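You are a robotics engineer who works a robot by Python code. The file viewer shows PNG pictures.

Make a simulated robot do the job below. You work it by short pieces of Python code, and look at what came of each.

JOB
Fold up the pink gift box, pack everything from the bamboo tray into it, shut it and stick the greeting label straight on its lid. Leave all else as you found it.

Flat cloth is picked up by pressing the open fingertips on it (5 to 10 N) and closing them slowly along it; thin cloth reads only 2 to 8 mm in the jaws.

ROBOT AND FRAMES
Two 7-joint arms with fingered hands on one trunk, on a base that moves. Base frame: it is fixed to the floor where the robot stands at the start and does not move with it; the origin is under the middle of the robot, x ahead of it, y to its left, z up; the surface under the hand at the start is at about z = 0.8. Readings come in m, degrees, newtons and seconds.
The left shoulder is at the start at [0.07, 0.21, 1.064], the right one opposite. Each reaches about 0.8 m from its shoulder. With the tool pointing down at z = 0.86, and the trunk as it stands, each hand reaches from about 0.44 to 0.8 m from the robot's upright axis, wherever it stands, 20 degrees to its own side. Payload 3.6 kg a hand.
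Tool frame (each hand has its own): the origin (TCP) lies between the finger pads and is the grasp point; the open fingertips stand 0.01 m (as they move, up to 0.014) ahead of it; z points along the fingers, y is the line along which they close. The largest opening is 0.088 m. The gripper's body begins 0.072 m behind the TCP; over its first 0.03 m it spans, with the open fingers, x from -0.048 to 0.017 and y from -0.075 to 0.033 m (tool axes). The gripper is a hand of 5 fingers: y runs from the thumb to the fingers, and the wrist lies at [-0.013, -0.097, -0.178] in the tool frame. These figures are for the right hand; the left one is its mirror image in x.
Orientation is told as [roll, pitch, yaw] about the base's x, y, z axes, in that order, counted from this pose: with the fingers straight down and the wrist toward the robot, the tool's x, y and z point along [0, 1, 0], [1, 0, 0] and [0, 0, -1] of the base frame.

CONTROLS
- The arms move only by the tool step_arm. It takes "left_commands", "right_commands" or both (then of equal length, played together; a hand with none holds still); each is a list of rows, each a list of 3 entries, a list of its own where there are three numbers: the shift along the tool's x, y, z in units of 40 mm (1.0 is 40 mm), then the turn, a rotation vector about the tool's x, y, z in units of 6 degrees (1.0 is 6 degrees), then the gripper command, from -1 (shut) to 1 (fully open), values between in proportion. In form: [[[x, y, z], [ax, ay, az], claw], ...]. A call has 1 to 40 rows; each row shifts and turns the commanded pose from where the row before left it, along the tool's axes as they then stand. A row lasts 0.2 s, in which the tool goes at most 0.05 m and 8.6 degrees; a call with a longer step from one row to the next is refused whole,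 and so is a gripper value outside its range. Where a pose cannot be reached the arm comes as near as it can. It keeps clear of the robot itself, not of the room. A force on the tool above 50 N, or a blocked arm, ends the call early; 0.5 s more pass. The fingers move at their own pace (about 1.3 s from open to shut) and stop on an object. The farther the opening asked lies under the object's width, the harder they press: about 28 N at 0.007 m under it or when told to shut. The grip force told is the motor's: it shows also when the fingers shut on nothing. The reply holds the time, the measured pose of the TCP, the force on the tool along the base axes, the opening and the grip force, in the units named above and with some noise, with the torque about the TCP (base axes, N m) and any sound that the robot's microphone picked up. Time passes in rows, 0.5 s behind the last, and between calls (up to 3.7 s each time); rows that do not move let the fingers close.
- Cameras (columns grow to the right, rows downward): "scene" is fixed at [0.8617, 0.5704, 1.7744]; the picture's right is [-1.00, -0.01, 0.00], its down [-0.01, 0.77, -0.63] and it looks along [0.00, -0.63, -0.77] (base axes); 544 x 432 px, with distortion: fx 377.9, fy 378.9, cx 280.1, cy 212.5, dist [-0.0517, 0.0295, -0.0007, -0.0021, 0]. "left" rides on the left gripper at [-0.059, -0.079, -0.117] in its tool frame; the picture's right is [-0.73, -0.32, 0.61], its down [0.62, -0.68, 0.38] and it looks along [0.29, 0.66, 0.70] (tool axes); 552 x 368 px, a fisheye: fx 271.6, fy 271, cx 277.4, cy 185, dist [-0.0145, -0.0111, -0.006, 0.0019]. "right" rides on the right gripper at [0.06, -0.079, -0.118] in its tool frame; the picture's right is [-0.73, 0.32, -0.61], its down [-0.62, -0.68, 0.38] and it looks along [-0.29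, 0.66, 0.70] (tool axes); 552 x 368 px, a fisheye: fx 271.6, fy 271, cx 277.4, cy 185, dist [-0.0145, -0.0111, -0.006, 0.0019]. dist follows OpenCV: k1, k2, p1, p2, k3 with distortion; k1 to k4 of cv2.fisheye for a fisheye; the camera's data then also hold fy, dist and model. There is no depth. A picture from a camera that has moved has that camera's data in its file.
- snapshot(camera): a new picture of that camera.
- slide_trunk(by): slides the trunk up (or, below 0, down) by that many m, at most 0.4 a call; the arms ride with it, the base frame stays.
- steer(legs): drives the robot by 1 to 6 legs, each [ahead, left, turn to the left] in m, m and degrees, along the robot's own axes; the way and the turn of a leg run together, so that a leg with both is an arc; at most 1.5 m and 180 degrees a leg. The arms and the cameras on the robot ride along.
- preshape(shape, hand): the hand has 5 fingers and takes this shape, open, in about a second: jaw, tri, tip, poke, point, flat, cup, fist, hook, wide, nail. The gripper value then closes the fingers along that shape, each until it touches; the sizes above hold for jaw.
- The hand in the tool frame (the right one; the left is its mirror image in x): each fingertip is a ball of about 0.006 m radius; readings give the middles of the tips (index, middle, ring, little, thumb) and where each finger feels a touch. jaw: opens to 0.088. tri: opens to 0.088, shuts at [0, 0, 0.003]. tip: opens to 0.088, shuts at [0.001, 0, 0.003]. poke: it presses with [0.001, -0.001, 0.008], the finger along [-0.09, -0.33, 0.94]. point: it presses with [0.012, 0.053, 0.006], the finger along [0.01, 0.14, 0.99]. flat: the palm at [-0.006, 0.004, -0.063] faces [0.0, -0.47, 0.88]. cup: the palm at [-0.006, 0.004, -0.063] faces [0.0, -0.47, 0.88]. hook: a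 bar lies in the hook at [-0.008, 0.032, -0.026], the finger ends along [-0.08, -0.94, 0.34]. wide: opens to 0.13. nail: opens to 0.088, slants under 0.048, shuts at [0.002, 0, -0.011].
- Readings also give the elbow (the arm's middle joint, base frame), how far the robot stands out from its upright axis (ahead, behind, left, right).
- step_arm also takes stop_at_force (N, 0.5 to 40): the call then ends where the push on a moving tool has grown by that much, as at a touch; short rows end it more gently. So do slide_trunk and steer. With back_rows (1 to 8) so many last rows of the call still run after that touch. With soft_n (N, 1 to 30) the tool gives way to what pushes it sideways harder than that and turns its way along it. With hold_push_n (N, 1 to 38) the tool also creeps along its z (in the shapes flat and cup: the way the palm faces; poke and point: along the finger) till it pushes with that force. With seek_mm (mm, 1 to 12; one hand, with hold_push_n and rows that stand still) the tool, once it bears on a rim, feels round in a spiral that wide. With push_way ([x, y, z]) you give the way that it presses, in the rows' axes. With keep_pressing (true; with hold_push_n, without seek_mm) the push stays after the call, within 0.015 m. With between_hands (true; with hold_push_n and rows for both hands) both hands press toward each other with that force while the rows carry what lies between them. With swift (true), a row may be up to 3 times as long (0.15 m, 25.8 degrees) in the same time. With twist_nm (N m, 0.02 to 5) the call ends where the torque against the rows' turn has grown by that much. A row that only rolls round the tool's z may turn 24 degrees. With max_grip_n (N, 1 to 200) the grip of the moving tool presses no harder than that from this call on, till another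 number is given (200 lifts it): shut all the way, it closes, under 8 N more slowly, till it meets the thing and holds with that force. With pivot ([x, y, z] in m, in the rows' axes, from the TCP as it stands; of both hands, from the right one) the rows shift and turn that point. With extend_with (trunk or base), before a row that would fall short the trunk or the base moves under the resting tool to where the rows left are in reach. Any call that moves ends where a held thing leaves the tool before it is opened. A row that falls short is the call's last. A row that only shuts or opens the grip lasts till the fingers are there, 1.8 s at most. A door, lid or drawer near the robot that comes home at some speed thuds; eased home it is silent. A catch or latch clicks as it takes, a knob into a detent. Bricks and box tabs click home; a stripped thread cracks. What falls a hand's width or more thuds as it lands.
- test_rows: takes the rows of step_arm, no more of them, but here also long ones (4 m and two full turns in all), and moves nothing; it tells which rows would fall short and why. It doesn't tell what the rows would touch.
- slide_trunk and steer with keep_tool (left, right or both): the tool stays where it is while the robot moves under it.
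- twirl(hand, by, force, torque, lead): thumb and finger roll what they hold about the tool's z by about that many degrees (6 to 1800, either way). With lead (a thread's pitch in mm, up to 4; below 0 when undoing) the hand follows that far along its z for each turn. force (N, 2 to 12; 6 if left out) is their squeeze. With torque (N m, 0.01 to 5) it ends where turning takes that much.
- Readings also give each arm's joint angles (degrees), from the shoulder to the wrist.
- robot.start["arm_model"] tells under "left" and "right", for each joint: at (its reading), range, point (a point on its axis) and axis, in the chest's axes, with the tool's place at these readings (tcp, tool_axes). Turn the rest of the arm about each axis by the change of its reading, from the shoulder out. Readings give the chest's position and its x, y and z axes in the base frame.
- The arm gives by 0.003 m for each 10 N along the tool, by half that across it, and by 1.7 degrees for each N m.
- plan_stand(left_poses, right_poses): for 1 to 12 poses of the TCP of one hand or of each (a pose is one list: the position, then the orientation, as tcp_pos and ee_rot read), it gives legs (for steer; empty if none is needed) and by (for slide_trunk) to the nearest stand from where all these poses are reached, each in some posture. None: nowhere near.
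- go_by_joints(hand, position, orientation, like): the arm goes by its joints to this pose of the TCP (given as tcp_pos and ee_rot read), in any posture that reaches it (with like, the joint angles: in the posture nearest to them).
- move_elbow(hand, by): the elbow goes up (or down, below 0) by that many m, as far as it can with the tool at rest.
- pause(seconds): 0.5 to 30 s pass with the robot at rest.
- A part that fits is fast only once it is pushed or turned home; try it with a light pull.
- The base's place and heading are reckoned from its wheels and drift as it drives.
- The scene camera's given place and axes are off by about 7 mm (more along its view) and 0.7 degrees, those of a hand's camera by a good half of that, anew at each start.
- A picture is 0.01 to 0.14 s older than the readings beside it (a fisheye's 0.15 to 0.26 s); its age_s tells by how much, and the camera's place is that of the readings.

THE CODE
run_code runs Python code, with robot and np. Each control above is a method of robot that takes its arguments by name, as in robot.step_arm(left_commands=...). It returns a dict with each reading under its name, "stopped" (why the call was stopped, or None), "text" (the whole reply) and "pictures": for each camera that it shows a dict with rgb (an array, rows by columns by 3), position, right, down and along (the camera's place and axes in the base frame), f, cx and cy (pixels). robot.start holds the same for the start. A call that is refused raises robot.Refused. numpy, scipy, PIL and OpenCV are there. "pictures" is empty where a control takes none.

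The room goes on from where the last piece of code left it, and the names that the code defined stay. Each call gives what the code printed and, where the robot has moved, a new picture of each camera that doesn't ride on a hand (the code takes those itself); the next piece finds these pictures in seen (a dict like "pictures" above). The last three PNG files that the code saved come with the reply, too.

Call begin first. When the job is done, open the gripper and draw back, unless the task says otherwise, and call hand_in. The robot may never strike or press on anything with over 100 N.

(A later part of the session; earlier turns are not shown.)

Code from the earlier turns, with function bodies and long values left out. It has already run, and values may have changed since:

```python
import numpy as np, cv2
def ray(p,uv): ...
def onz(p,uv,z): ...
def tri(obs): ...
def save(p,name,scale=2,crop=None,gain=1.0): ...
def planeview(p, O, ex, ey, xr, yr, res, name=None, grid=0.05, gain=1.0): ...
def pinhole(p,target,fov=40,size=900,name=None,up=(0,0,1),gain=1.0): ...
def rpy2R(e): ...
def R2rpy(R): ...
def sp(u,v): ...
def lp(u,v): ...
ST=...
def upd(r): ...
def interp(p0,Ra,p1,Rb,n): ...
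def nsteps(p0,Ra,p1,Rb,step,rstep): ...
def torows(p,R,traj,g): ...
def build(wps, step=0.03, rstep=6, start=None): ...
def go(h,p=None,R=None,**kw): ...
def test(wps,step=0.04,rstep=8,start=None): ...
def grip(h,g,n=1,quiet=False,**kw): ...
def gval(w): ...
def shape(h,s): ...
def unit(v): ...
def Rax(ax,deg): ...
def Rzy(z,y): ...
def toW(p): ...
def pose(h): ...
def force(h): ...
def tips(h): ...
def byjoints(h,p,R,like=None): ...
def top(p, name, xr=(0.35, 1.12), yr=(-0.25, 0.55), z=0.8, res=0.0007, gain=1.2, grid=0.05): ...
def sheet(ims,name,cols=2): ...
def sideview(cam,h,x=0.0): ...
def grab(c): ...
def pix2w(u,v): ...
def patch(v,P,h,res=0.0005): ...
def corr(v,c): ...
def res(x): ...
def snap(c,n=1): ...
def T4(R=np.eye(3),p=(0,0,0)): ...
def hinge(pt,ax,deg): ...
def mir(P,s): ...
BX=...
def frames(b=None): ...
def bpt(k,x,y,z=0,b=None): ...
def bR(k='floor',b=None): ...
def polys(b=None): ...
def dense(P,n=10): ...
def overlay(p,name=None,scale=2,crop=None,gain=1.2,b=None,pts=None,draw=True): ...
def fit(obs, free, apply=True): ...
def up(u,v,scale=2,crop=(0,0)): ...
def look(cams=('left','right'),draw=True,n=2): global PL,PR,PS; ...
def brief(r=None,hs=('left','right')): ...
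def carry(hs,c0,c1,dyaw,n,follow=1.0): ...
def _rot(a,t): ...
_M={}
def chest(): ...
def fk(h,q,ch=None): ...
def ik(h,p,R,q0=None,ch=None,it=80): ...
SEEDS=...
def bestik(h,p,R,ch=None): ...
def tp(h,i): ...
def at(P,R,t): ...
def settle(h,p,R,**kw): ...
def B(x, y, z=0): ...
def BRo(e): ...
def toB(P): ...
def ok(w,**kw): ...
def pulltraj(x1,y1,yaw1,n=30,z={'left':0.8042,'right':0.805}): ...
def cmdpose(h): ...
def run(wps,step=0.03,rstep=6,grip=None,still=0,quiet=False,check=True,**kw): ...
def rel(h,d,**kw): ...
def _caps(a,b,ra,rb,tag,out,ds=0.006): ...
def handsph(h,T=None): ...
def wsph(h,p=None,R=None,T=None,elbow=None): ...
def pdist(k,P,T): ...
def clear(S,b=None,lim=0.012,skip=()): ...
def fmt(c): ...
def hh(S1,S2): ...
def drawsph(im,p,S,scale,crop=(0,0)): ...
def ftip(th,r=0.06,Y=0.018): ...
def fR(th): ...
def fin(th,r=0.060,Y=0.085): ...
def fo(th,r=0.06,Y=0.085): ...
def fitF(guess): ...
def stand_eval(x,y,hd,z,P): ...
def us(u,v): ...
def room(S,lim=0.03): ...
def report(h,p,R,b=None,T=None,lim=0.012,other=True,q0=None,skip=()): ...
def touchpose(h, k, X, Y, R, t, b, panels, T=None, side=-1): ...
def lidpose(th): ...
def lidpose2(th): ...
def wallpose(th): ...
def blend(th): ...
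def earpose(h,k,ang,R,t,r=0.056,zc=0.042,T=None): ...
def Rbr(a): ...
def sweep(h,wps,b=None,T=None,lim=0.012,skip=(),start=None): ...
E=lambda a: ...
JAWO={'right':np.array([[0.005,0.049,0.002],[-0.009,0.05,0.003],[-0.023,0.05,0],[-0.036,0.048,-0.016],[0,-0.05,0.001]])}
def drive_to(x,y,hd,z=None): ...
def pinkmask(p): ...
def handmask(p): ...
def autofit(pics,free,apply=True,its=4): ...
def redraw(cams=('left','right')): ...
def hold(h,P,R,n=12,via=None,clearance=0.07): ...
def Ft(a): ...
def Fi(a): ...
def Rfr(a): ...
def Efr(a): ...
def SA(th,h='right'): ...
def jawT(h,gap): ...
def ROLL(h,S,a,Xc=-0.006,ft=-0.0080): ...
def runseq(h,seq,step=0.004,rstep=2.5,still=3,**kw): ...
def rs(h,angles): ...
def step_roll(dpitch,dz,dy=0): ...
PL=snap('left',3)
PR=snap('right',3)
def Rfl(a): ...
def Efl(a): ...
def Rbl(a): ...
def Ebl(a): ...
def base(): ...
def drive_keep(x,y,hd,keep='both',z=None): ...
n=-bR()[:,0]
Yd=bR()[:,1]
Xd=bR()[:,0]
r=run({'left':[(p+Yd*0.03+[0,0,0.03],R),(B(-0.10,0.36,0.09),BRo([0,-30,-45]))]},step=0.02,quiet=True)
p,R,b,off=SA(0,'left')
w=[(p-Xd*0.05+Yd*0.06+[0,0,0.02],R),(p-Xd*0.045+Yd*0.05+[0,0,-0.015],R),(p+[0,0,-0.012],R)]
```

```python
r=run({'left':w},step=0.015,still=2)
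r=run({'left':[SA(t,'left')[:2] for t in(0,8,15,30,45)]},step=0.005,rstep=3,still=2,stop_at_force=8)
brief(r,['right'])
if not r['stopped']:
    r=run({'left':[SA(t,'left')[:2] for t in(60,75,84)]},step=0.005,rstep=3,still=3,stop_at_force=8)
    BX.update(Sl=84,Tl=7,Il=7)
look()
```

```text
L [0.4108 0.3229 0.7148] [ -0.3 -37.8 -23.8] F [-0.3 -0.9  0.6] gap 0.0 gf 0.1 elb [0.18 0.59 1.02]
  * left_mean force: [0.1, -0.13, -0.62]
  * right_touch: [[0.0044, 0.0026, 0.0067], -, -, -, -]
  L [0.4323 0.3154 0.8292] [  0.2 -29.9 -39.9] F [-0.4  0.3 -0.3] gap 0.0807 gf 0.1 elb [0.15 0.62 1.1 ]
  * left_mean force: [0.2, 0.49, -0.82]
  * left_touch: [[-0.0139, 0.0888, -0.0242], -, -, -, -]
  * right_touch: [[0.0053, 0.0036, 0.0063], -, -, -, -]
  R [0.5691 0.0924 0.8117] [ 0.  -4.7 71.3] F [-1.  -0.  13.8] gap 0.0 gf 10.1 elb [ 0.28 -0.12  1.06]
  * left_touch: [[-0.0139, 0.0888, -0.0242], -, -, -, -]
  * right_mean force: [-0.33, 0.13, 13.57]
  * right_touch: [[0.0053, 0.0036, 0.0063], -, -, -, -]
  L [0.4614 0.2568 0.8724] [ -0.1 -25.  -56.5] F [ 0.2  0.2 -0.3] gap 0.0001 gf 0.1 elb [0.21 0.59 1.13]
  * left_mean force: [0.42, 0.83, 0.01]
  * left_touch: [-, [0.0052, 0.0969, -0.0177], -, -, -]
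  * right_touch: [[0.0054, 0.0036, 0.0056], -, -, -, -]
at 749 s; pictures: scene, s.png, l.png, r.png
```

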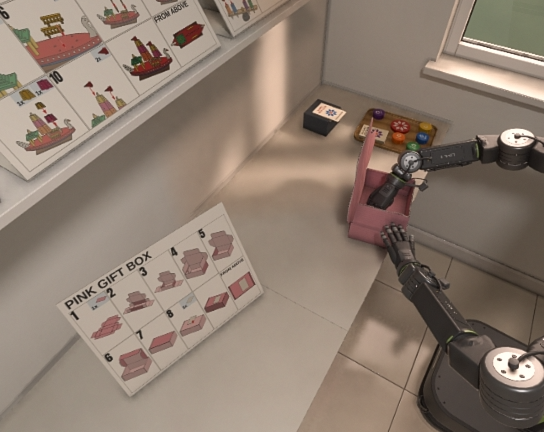

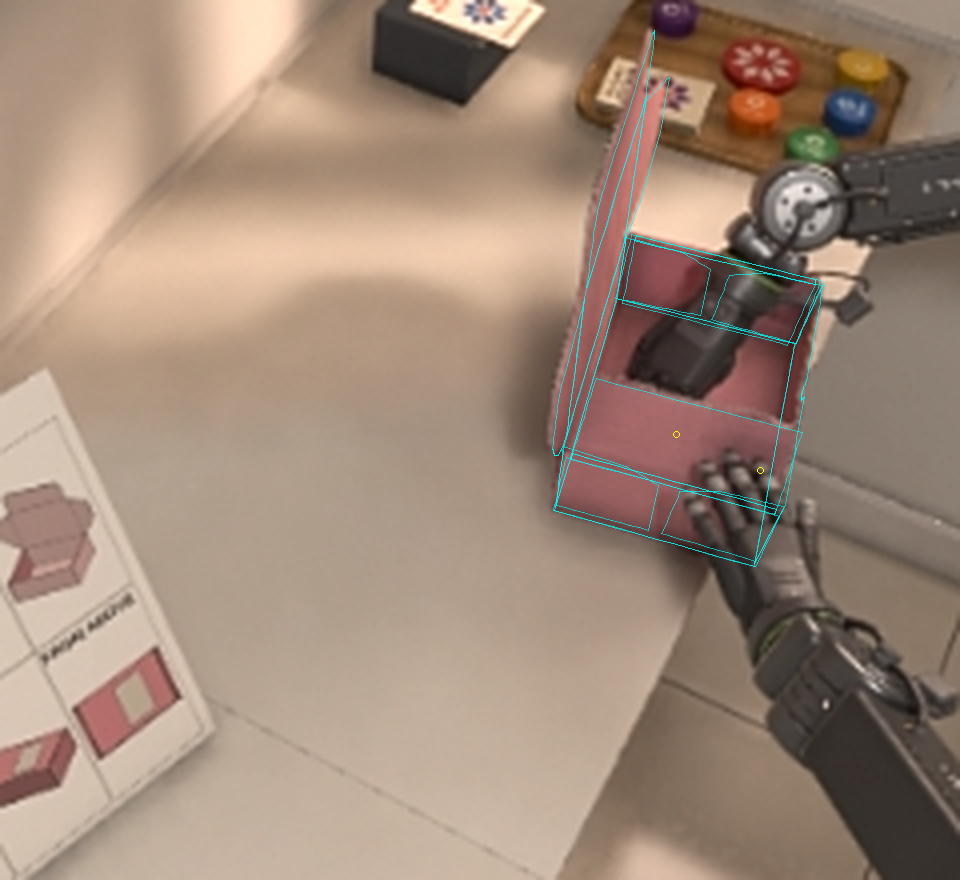

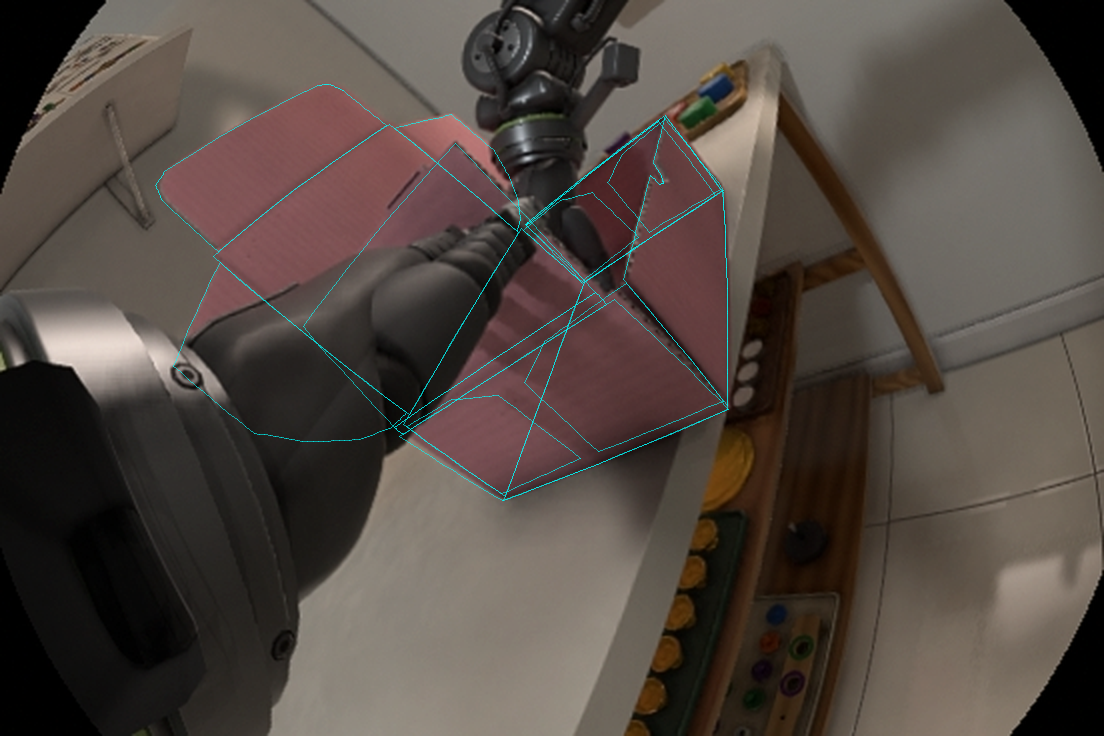

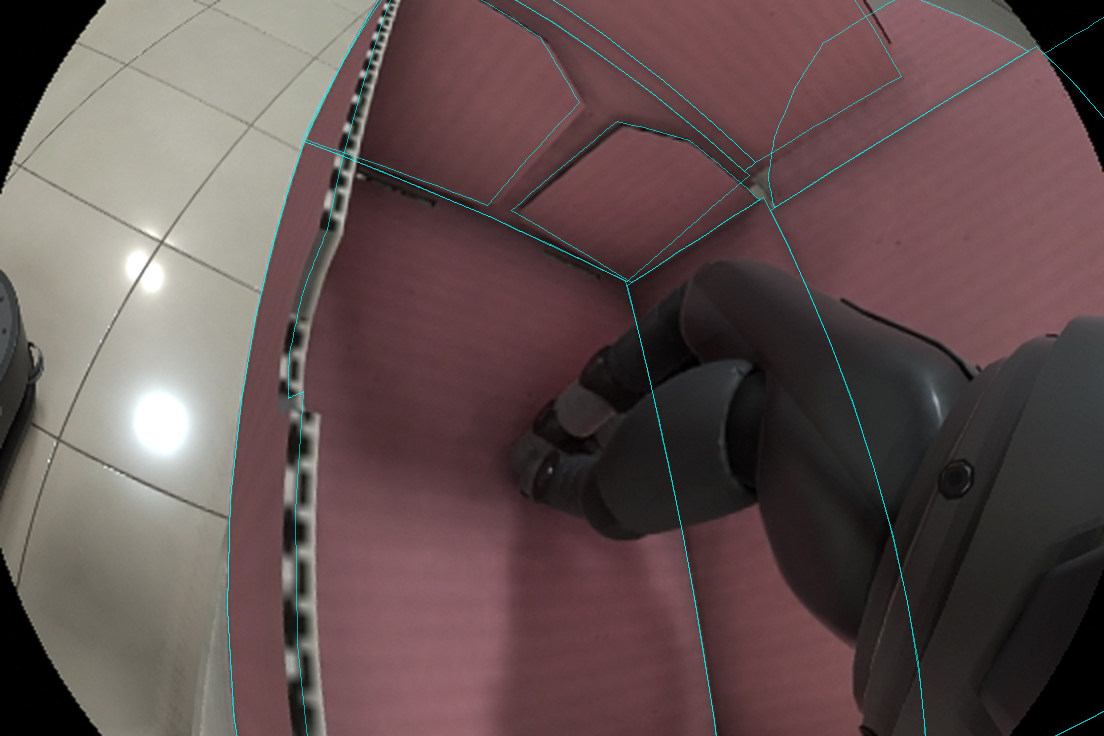

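```python
r=run({'left':[SA(t,'left')[:2] for t in(90,)]},step=0.004,rstep=3,still=4,stop_at_force=6)
r=run({'left':[SA(t,'left')[:2] for t in(75,60,45,38)]},step=0.008,rstep=4,still=2)
p,R=pose('left'); r=go('left',p+Yd*0.05+[0,0,0.0],R,step=0.015,quiet=True)
shape('left','jaw'); grip('left',1,4,quiet=True,max_grip_n=22)
rel('right',[0,0,0.012],step=0.006,quiet=True)
R=BRo([0,-4.5,60]); P=B(0.003,-0.014,0.0115)
r=hold('right',P,R,14,clearance=0.012)
BX.update(Sl=57,Tl=1.5,Il=1.5)
look()
autofit([PL,PR],['x','y','yaw','F','B','Sl','Il'],its=4); redraw()
print(np.array(ST['left_fingertips'])-JAWO['left'])
```

```text
L [0.4657 0.2495 0.871 ] [ -0.2 -24.4 -58.8] F [-0.5  0.2  0. ] gap 0.0001 gf 0.0 elb [0.21 0.59 1.12]
  * left_mean force: [0.51, 1.0, 0.91]
  * left_touch: [-, [0.0057, 0.0952, -0.0153], -, -, -]
  * right_touch: [[0.0051, 0.0037, 0.0072], -, -, -, -]
  L [0.4275 0.3193 0.8161] [  0.2 -30.9 -37.4] F [-0.3 -0.3  0.2] gap 0.0807 gf 0.1 elb [0.15 0.62 1.09]
  * left_mean force: [0.22, 0.15, 0.32]
  * right_touch: [[0.0052, 0.0031, 0.0071], -, -, -, -]
sweep ik 30 |  | index-index:249
  R [0.5752 0.0644 0.8128] [ 0.  -4.6 71.1] F [ 0.8  0.7 14. ] gap 0.0 gf 10.0 elb [ 0.28 -0.13  1.06]
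  * right_mean force: [-0.04, -0.07, 11.49]
  * right_touch: [[0.0046, 0.003, 0.0067], -, -, -, -]
{'x': 0.5681, 'y': 0.0769, 'yaw': 10.7, 'F': 87.2, 'B': 86.1, 'Sl': 59.1, 'Il': 2.8} n [225, 84] med 0.49
[[-0.0004  0.      0.    ]
 [ 0.0005 -0.0001  0.0014]
 [-0.0005  0.0013 -0.0005]
 [-0.0002 -0.0004 -0.0006]
 [-0.0002  0.0001  0.    ]]
at 761 s; pictures: scene, s.png, l.png, r.png
```

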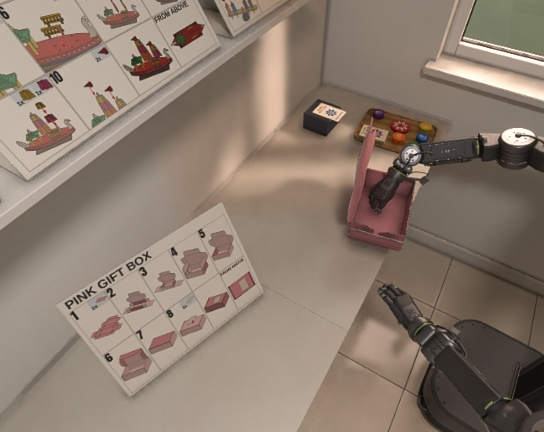

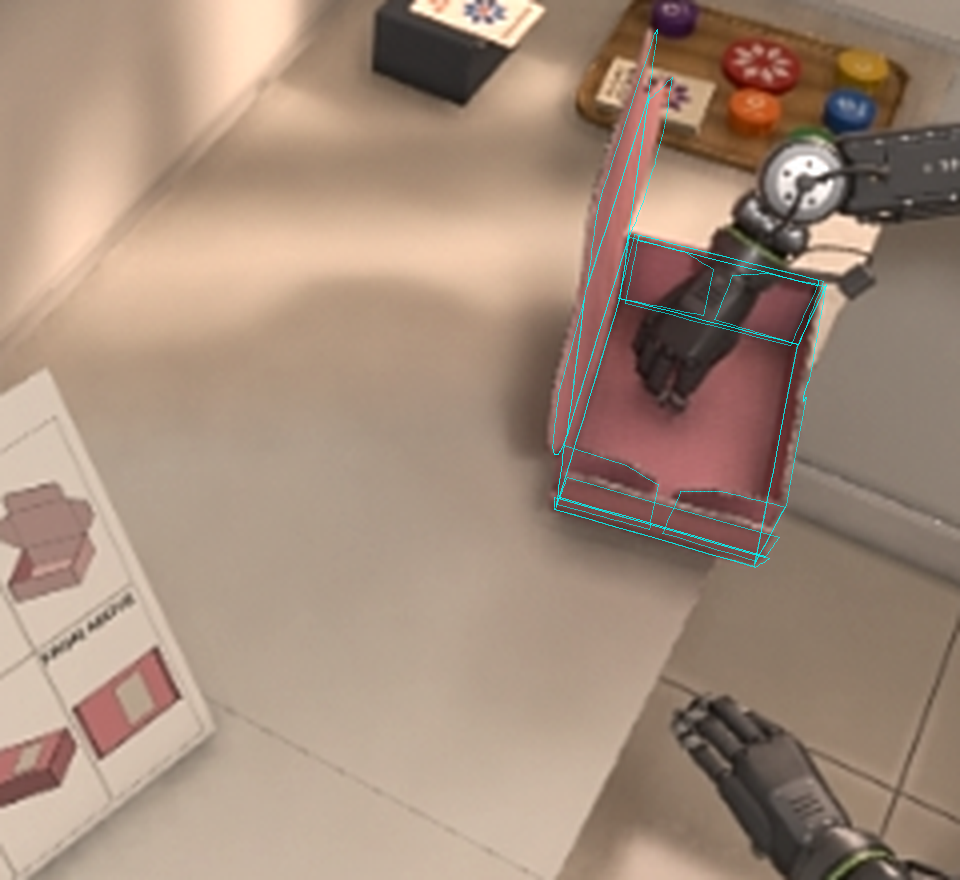

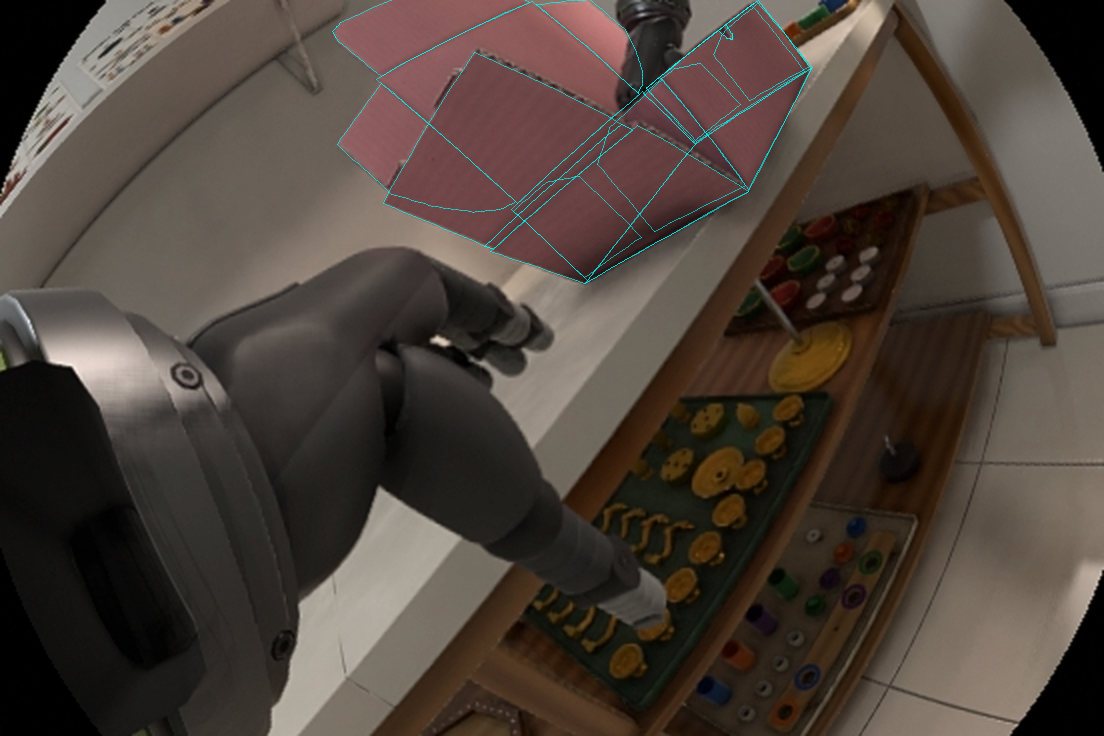

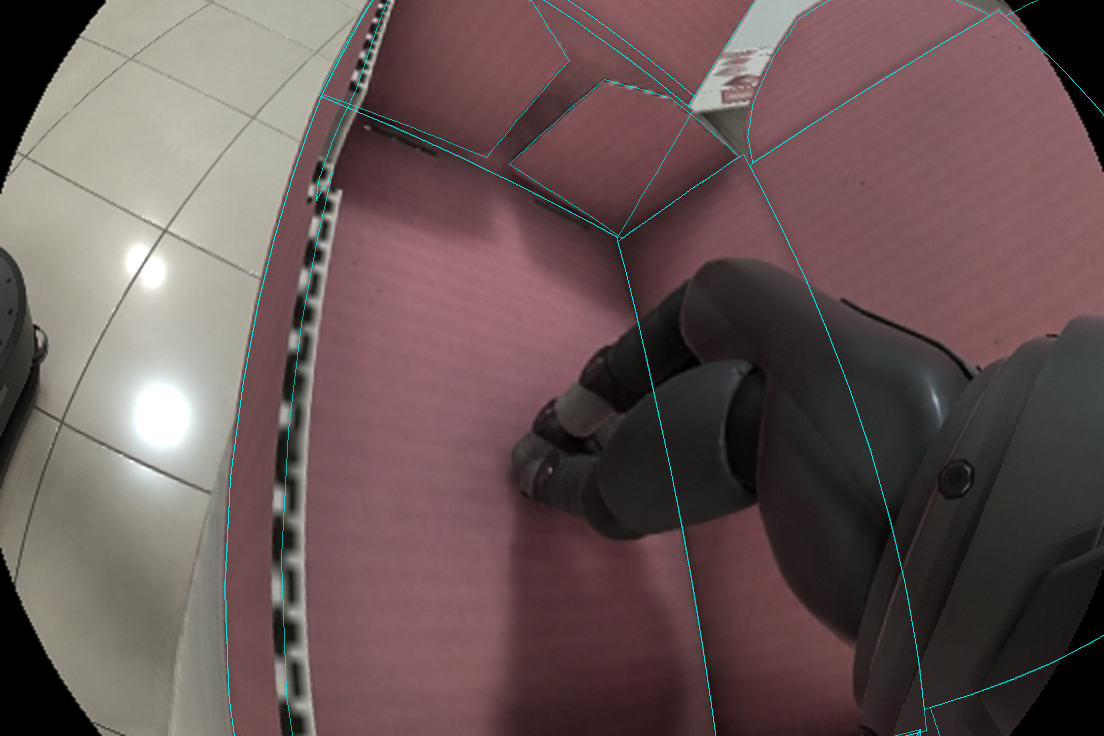

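```python
SEQ=((58,4),(64,10),(72,14),(81,15),(90,17),(90,30),(90,45),(90,60),(90,75),(90,90),(90,110),(90,135),(90,155),(90,170))
for s,a in SEQ:
    p,R,b,gap,pit=ROLL('left',s,a); print(s,a,p,round(gap,3),round(pit),end=' '); report('left',p,R,b,T=jawT('left',gap))
p,R,b,gap,pit=ROLL('left',58,4)
w=[(p+Yd*0.07+[-0.04,0,0.01],R),(p+Yd*0.025+[0,0,-0.005],R)]
sweep('left',w)
```

```text
58 4 [0.5184 0.3077 0.8815] 0.088 -45 ik -110 | Il/middle:1 Il/ring:2 Il/index:3 Il/little:9 | middle-index:184
64 10 [0.5218 0.2899 0.8906] 0.088 -46 ik -106 | Il/middle:1 Il/index:3 Il/ring:3 | middle-index:170
72 14 [0.526  0.2674 0.8971] 0.088 -49 ik -102 | Il/middle:1 Il/index:3 Il/ring:3 | middle-palm:151
81 15 [0.5304 0.244  0.8996] 0.088 -52 ik -98 | Il/middle:1 Il/index:3 Il/ring:4 | middle-palm:132
90 17 [0.5349 0.2204 0.8995] 0.088 -53 ik -94 | Il/middle:1 Il/index:3 Il/ring:4 | middle-palm:111
90 30 [0.5369 0.2097 0.8986] 0.088 -51 ik -91 | Il/middle:1 Il/index:2 Il/ring:4 | middle-palm:99
90 45 [0.539  0.1986 0.8946] 0.088 -47 ik -87 | Il/middle:1 Il/index:2 Il/ring:4 | middle-palm:84
90 60 [0.5413 0.1863 0.8883] 0.082 -45 ik -84 | Il/middle:1 Il/index:2 Il/ring:4 | middle-palm:69
90 75 [0.5429 0.178  0.8799] 0.075 -42 ik -82 | Il/middle:1 Il/index:2 Il/ring:4 Sl/thumb:5 Fl/thumb:7 Bl/thumb:12 | middle-palm:58
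90 90 [0.5436 0.1745 0.8717] 0.068 -36 ik -78 | Il/middle:1 Il/index:1 Sl/thumb:2 Fl/thumb:4 Il/ring:4 Bl/thumb:10 | middle-index:51
90 110 [0.5435 0.1749 0.8607] 0.059 -27 ik  34 | Il/index:1 Il/middle:1 Sl/thumb:2 Il/ring:3 Fl/thumb:3 Bl/thumb:9 | middle-index:49
90 135 [0.5427 0.1791 0.8488] 0.044 -17 ik  34 | Il/index:1 Il/middle:1 Sl/thumb:2 Il/ring:3 Fl/thumb:3 Il/little:9 Bl/thumb:9 | middle-index:51
90 155 [0.5417 0.1846 0.8421] 0.03 -8 ik  36 | Il/index:1 Il/middle:1 Sl/thumb:2 Il/ring:2 Fl/thumb:3 Il/little:6 Bl/thumb:9 | middle-index:56
90 170 [0.5407 0.1897 0.8385] 0.018 -3 ik  35 | Il/index:1 Il/middle:1 Sl/thumb:2 Il/ring:2 Fl/thumb:3 Il/little:4 Bl/thumb:9 | middle-index:59
sweep ik -128 |  | middle-index:207
at 761 s; pictures: none, as the robot has not moved
```

```python
print(ST['left_joint angles'], np.degrees(_M['left'][1]).round().tolist())
print(ok({'left':w}))
for s,a in ((58,4),(90,17),(90,60),(90,110),(90,170)):
    p,R,b,gap,pit=ROLL('left',s,a)
    for q0 in SEEDS:
        q,err,m,el=ik('left',p,R,q0,it=50)
        if err<0.002: print(s,a,np.degrees(q).round(),round(m),el)
    print()
```

```text
[68.6, 78.3, -110.8, 114.9, -73.8, -16.4, 144.1] [[-66.0, 170.0], [-23.0, 147.0], [-147.0, 147.0], [2.0, 144.0], [-164.0, 164.0], [-81.0, 81.0], [-172.0, 172.0]]
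True
58 4 [ 40.  38. -32.  63. 129. -71. -87.] 10 [0.2037 0.5209 0.9617]
58 4 [ 40.  38. -31.  63. 129. -71. -87.] 10 [0.2036 0.5203 0.9609]
58 4 [ 68.  50. -92.  63.  -2.  60.  69.] 21 [0.2311 0.5557 1.0543]
58 4 [ 56.  48. -69.  63. -20.  62.  78.] 19 [0.2183 0.5523 1.0205]
58 4 [ 40.  38. -31.  63. 128. -72. -87.] 9 [0.2035 0.5197 0.9604]
58 4 [ 47.  45. -50.  63. -35.  65.  86.] 16 [0.2096 0.5411 0.991 ]

90 17 [ 71.  40. -98.  62.  14.  56.  60.] 25 [0.2621 0.5148 1.0513]
90 17 [ 39.  25. -25.  62. 124. -68. -87.] 13 [0.2205 0.4615 0.9359]
90 17 [ 66.  40. -89.  62.   6.  55.  64.] 26 [0.2559 0.5159 1.037 ]
90 17 [ 49.  36. -53.  62. -29.  59.  82.] 22 [0.2331 0.5    0.9779]
90 17 [ 39.  25. -25.  62. 123. -68. -86.] 13 [0.2204 0.4606 0.9353]
90 17 [ 44.  32. -42.  62. -40.  62.  87.] 19 [0.2272 0.4876 0.96  ]

90 60 [  75.   36. -102.   63.   10.   48.   65.] 33 [0.2772 0.4964 1.0643]
90 60 [ 43.  24. -33.  63. 117. -62. -81.] 19 [0.2344 0.453  0.9464]
90 60 [ 72.  37. -96.  63.   3.  47.  68.] 34 [0.2731 0.4981 1.0538]
90 60 [ 57.  35. -67.  63. -28.  50.  85.] 31 [0.2539 0.4925 1.0029]
90 60 [ 43.  24. -31.  63. 116. -63. -80.] 18 [0.2337 0.4503 0.9442]
90 60 [ 47.  29. -44.  63. -51.  57.  95.] 24 [0.2403 0.4709 0.9644]

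90 110 [ 55.  29. -55.  65. 113. -54. -69.] 27 [0.2603 0.4657 0.9901]
90 110 [ 54.  28. -53.  65. 111. -56. -69.] 25 [0.2589 0.463  0.9856]
90 110 [  81.   32. -107.   65.  -11.   39.   85.] 40 [0.2916 0.4779 1.0872]
90 110 [ 76.  33. -98.  65. -23.  40.  92.] 41 [0.286  0.4817 1.0694]
90 110 [ 52.  26. -48.  65. 106. -58. -68.] 23 [0.2558 0.4566 0.9765]
90 110 [ 55.  29. -56.  65. -66.  54. 111.] 27 [0.261  0.4667 0.9919]

90 170 [ 72.  28. -81.  64. 106. -55. -51.] 26 [0.2922 0.4559 1.0528]
90 170 [ 70.  28. -79.  64. 104. -56. -51.] 25 [0.291  0.4552 1.0479]
90 170 [ 72.  28. -82.  64. 107. -54. -52.] 27 [0.293  0.4562 1.0556]
90 170 [  87.   27. -110.   64.  -47.   43.  119.] 37 [0.3057 0.4501 1.1105]
90 170 [ 66.  27. -71.  64.  97. -60. -50.] 21 [0.2868 0.4515 1.0324]
90 170 [ 69.  27. -75.  64. -79.  58. 129.] 23 [0.2891 0.4537 1.0409]
at 761 s; pictures: scene
```

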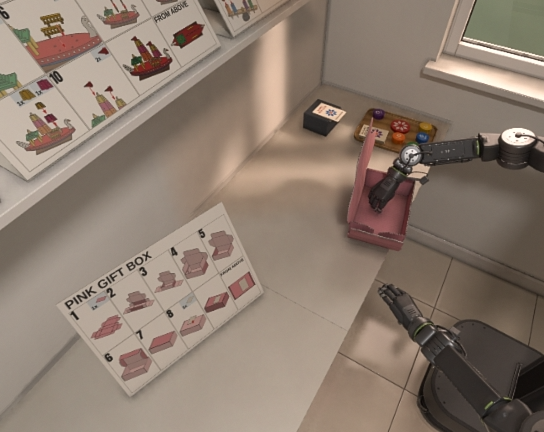

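```python
full=w+[ROLL('left',s,a)[:2] for s,a in SEQ]
print(ok({'left':full}))
r=run({'left':w},step=0.015,rstep=4,still=2)
print(ST['left_joint angles'])
print(ok({'left':[ROLL('left',s,a)[:2] for s,a in SEQ]}))
look()
```

```text
True
  L [0.513  0.3323 0.8766] [ -0.4 -44.6 -79. ] F [ 0.  -0.1  0.8] gap 0.0877 gf 0.0 elb [0.21 0.56 1.01]
  * left_mean force: [0.49, -0.24, -0.01]
  * right_touch: [[0.0053, 0.0035, 0.006], -, -, -, -]
[49.9, 49.0, -58.6, 61.9, -26.0, 66.7, 80.3]
True
at 767 s; pictures: scene, s.png, l.png, r.png
```

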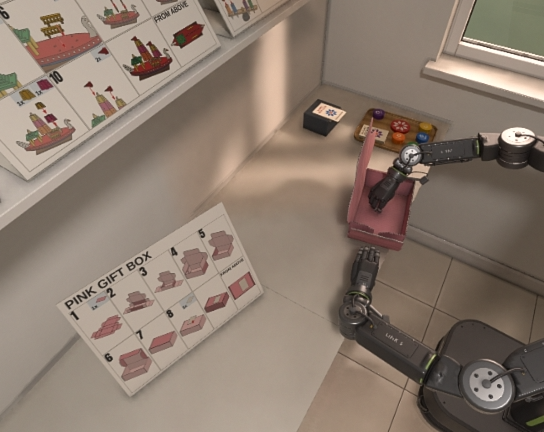

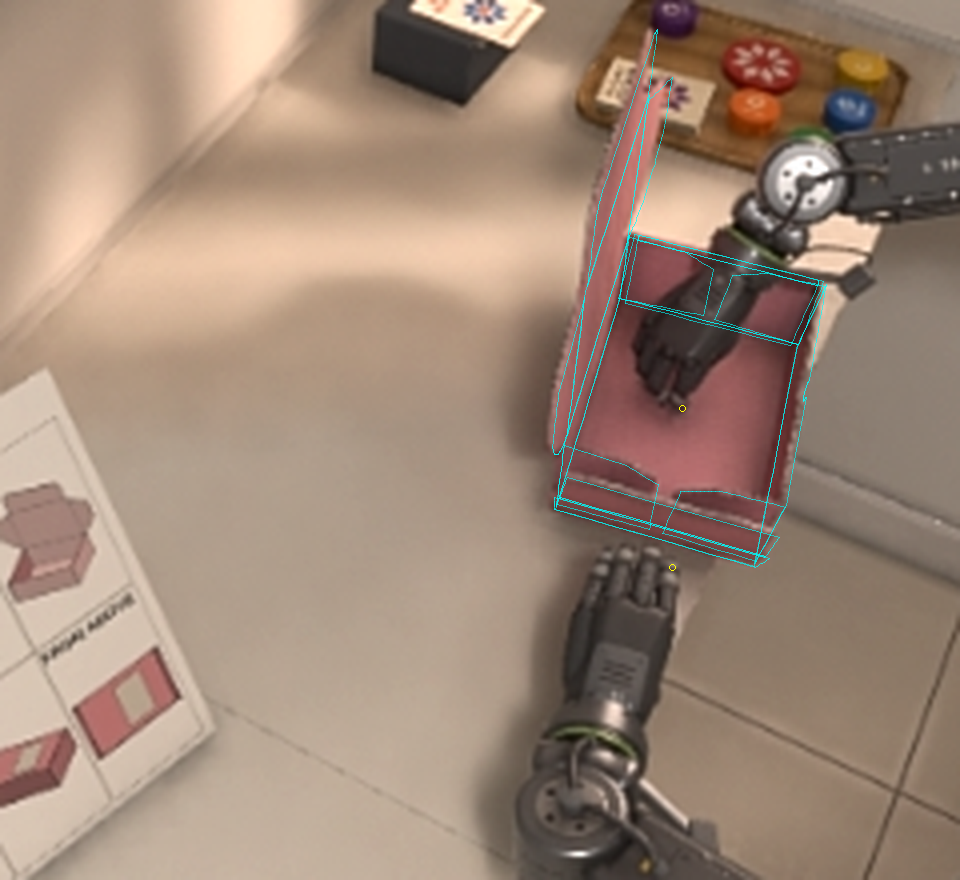

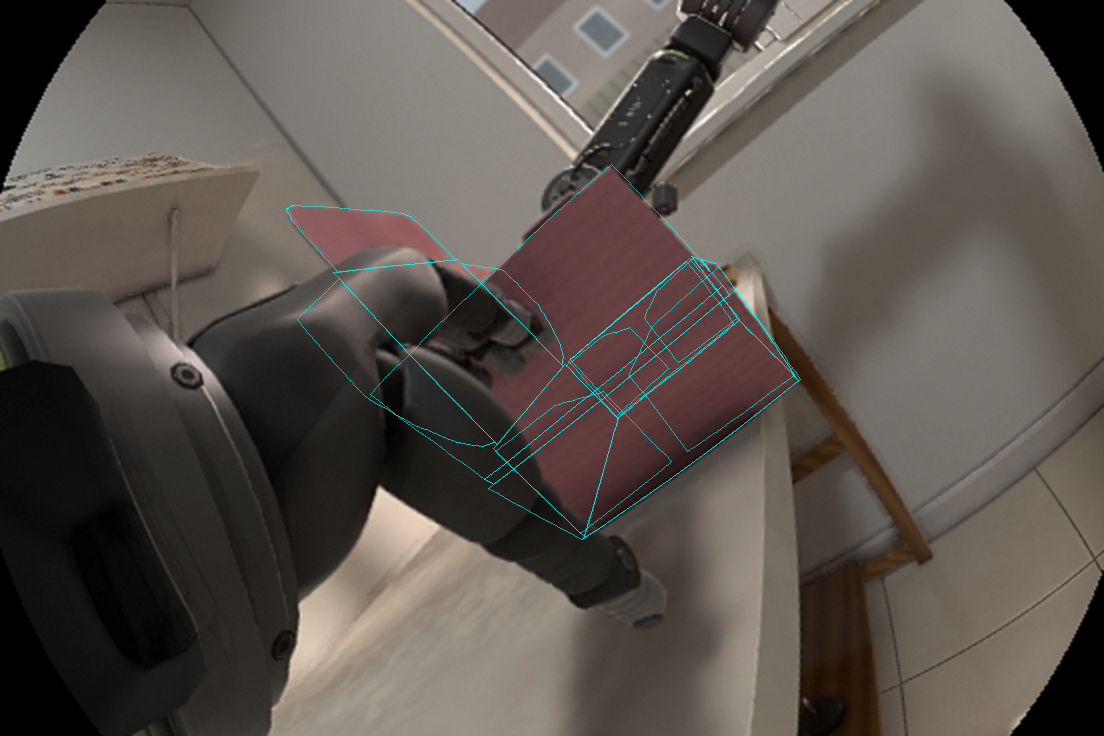

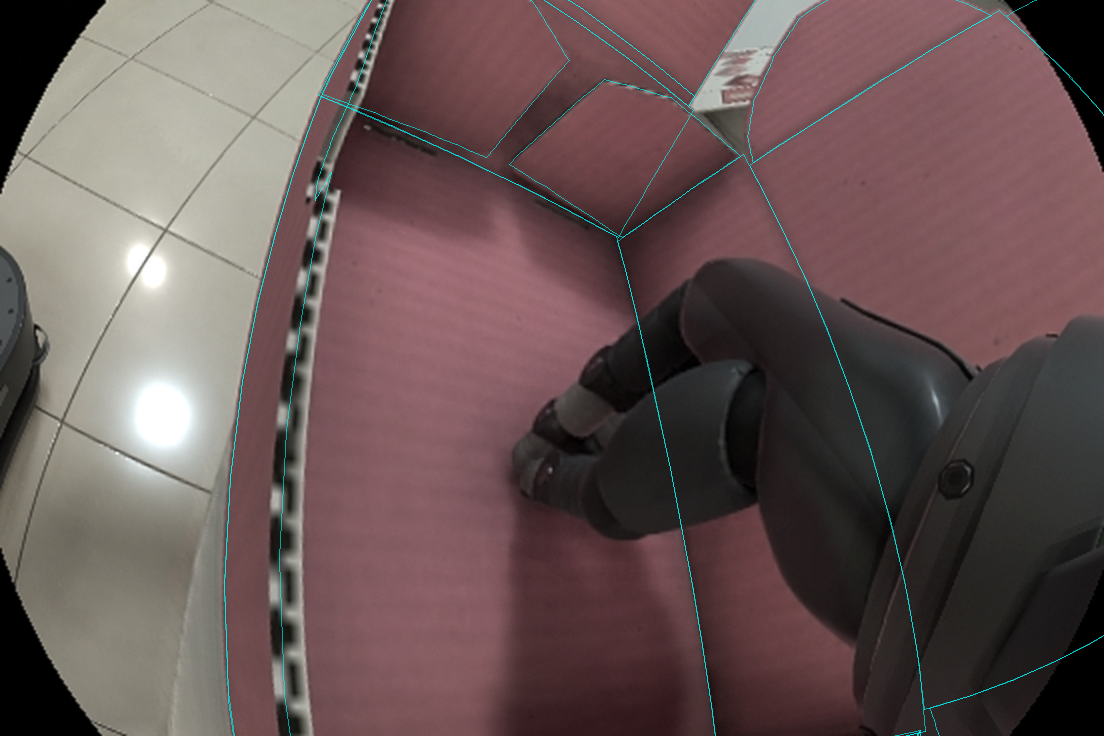

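```python
r=run({'left':[ROLL('left',s,a)[:2] for s,a in SEQ[:7]]},step=0.005,rstep=3,still=2,stop_at_force=8)
if not r['stopped']:
    r=runseq('left',rs('left',(55,65,75)),step=0.003,still=4,stop_at_force=8)
brief(r,['right'])
BX.update(Sl=90,Tl=37,Il=37)
look()
```

```text
L [0.5395 0.2005 0.8956] [  0.2 -47.  -79.4] F [-1.3  1.9  0.7] gap 0.0878 gf 0.0 elb [0.24 0.5  1.  ]
  * left_mean force: [0.63, 2.36, 0.46]
  * left_touch: [-, [0.0076, 0.0528, 0.0085], -, -, -]
  * right_touch: [[0.0053, 0.003, 0.006], -, -, -, -]
  L [0.5426 0.1783 0.8803] [ -0.1 -42.  -79.3] F [-0.2  0.4  2.2] gap 0.0773 gf 0.0 elb [0.26 0.49 1.01]
  * left_mean force: [1.04, 3.42, 1.71]
  * left_touch: [[-0.0049, 0.0414, 0.008], [0.0089, 0.0447, 0.0094], -, -, -]
  STOPPED: stopped in row 14 (left hand): the held thing left the tool; the commanded pose is now the measured one
  R [0.5764 0.0645 0.8124] [ 0.1 -4.6 71.1] F [-1.  -0.1  3.5] gap 0.0 gf 10.3 elb [ 0.28 -0.13  1.06]
  * left_touch: [[-0.0049, 0.0414, 0.008], [0.0089, 0.0447, 0.0094], -, -, -]
  * right_mean force: [-0.56, -0.83, 11.46]
  STOPPED: stopped in row 14 (left hand): the held thing left the tool; the commanded pose is now the measured one
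at 778 s; pictures: scene, s.png, l.png, r.png
```

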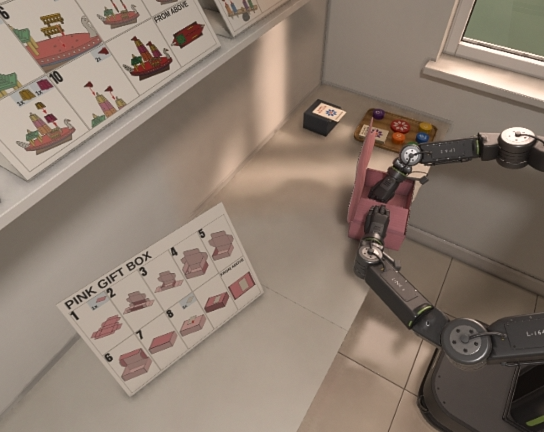

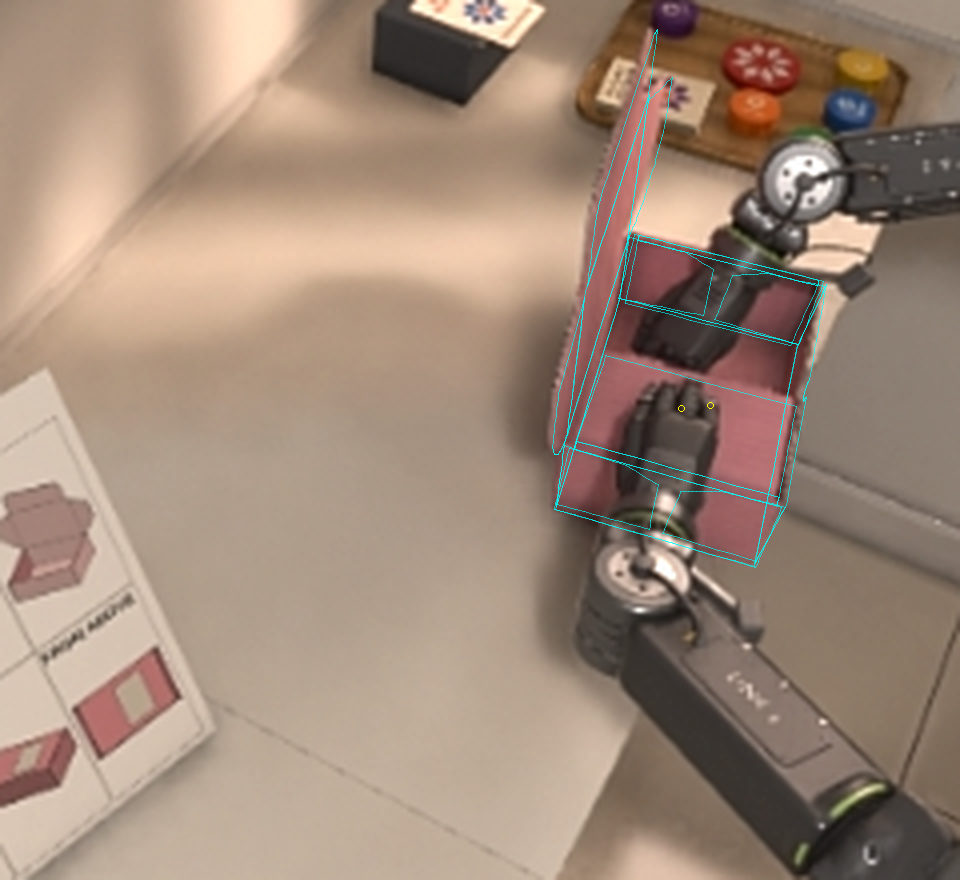

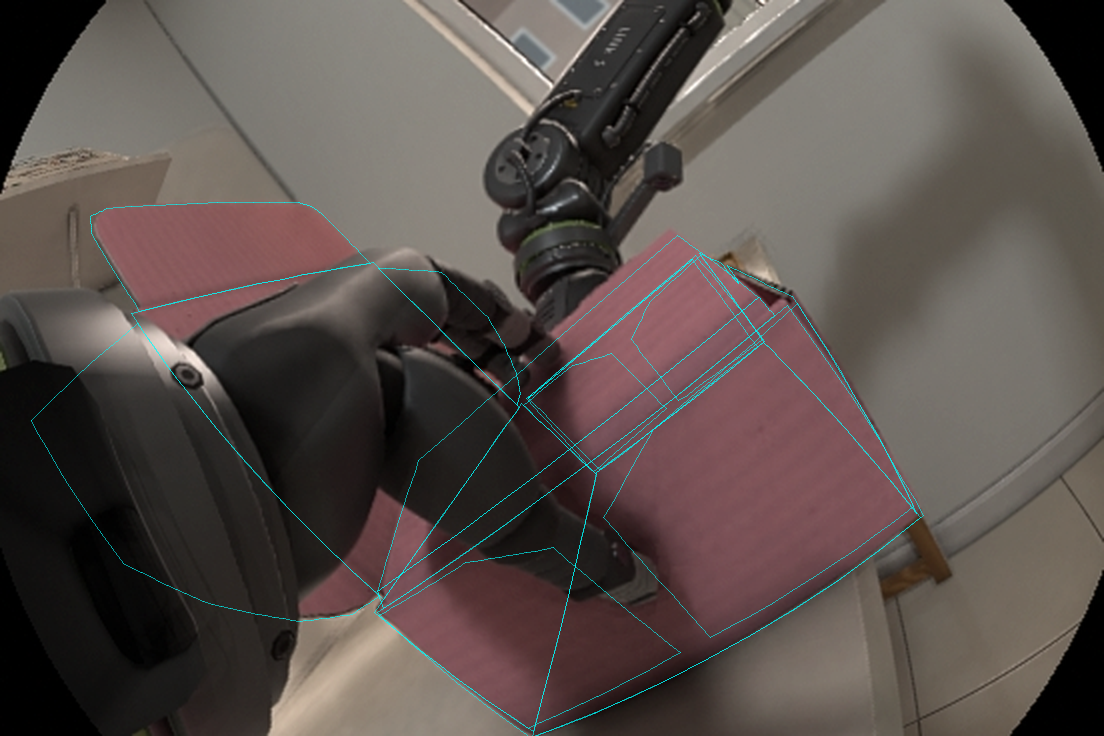

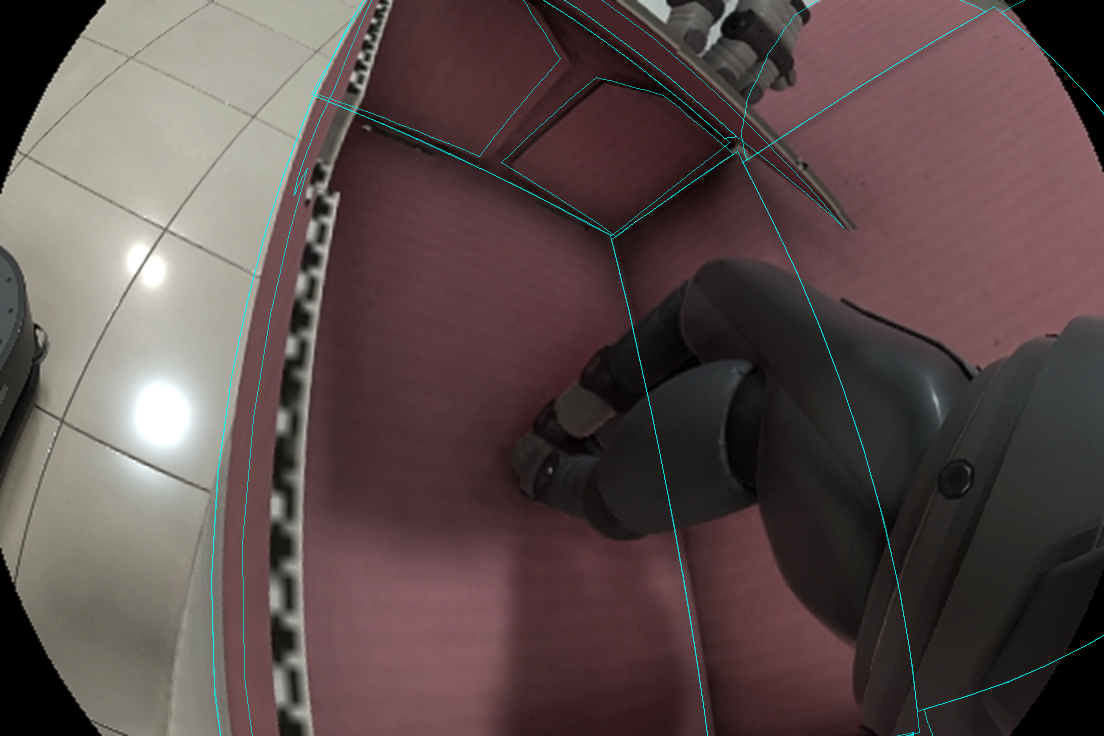

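```python
def repress(h,n=14):
    R=pose(h)[1]; return go(h,still=6,hold_push_n=n,push_way=(R.T@[0,0,-1.]).tolist(),quiet=True)
def rollto(h,angles,o):
    for a in angles:
        for k in range(3):
            r=runseq(h,rs(h,(a,)),step=0.003,still=1,stop_at_force=8)
            if r['stopped'] and 'held thing' in r['stopped']: repress(o); continue
            break
        if r['stopped']: return r
    return r
repress('right'); print(force('right'))
r=rollto('left',(80,90,100,112,124,135),'right')
brief(r,['right'])
BX.update(Sl=90,Tl=67,Il=67)
look()
```

```text
[-2.5017 -0.867  14.3   ]
  L [0.5426 0.1769 0.8778] [ -0.4 -41.  -79.2] F [-0.3  1.7  2.5] gap 0.0676 gf 1.1 elb [0.26 0.48 1.  ]
  * left_touch: [[-0.0044, 0.0367, 0.0078], [0.0107, 0.0407, 0.0107], -, -, [0.0, -0.034, 0.0069]]
  L [0.5426 0.1747 0.8719] [ -0.1 -36.2 -79.4] F [0.5 0.6 1.6] gap 0.0663 gf 0.0 elb [0.26 0.49 1.01]
  * left_touch: [[-0.0052, 0.037, 0.0083], [0.0104, 0.0403, 0.0093], -, -, -]
  L [0.542 0.175 0.866] [  0.3 -31.1 -79.6] F [-0.4  0.5  3.2] gap 0.061 gf 2.1 elb [0.27 0.48 1.03]
  * left_touch: [[-0.0051, 0.0336, 0.0067], [0.0086, 0.0348, 0.0081], [0.0234, 0.0303, 0.0048], -, [-0.0005, -0.0295, 0.0056]]
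  L [0.5439 0.1757 0.8624] [  0.2 -26.  -79. ] F [-0.8  0.4  2.8] gap 0.057 gf 1.0 elb [0.27 0.48 1.04]
  * left_touch: [[-0.0053, 0.0317, 0.0074], -, [0.023, 0.0281, 0.0041], -, [0.0005, -0.0272, 0.0051]]
  L [0.5426 0.1776 0.8553] [  0.  -21.6 -79.3] F [-0.4  0.2  3.6] gap 0.0463 gf 2.4 elb [0.28 0.48 1.05]
  * left_touch: [[-0.0052, 0.0263, 0.0063], [0.0089, 0.0272, 0.0071], -, -, [-0.0001, -0.0232, 0.0037]]
  L [0.5427 0.1786 0.852 ] [ -0.2 -17.5 -79.1] F [0.4 0.8 2.8] gap 0.043 gf 1.3 elb [0.28 0.48 1.06]
  * left_touch: [[-0.0048, 0.0244, 0.0058], [0.0091, 0.0259, 0.0061], -, -, [0.0013, -0.0212, 0.0037]]
  R [0.5766 0.0647 0.8122] [ 0.1 -4.7 71.2] F [-1.7 -1.3 15.3] gap 0.0 gf 10.3 elb [ 0.28 -0.13  1.06]
  * left_touch: [[-0.0048, 0.0244, 0.0058], [0.0091, 0.0259, 0.0061], -, -, [0.0013, -0.0212, 0.0037]]
at 788 s; pictures: scene, s.png, l.png, r.png
```

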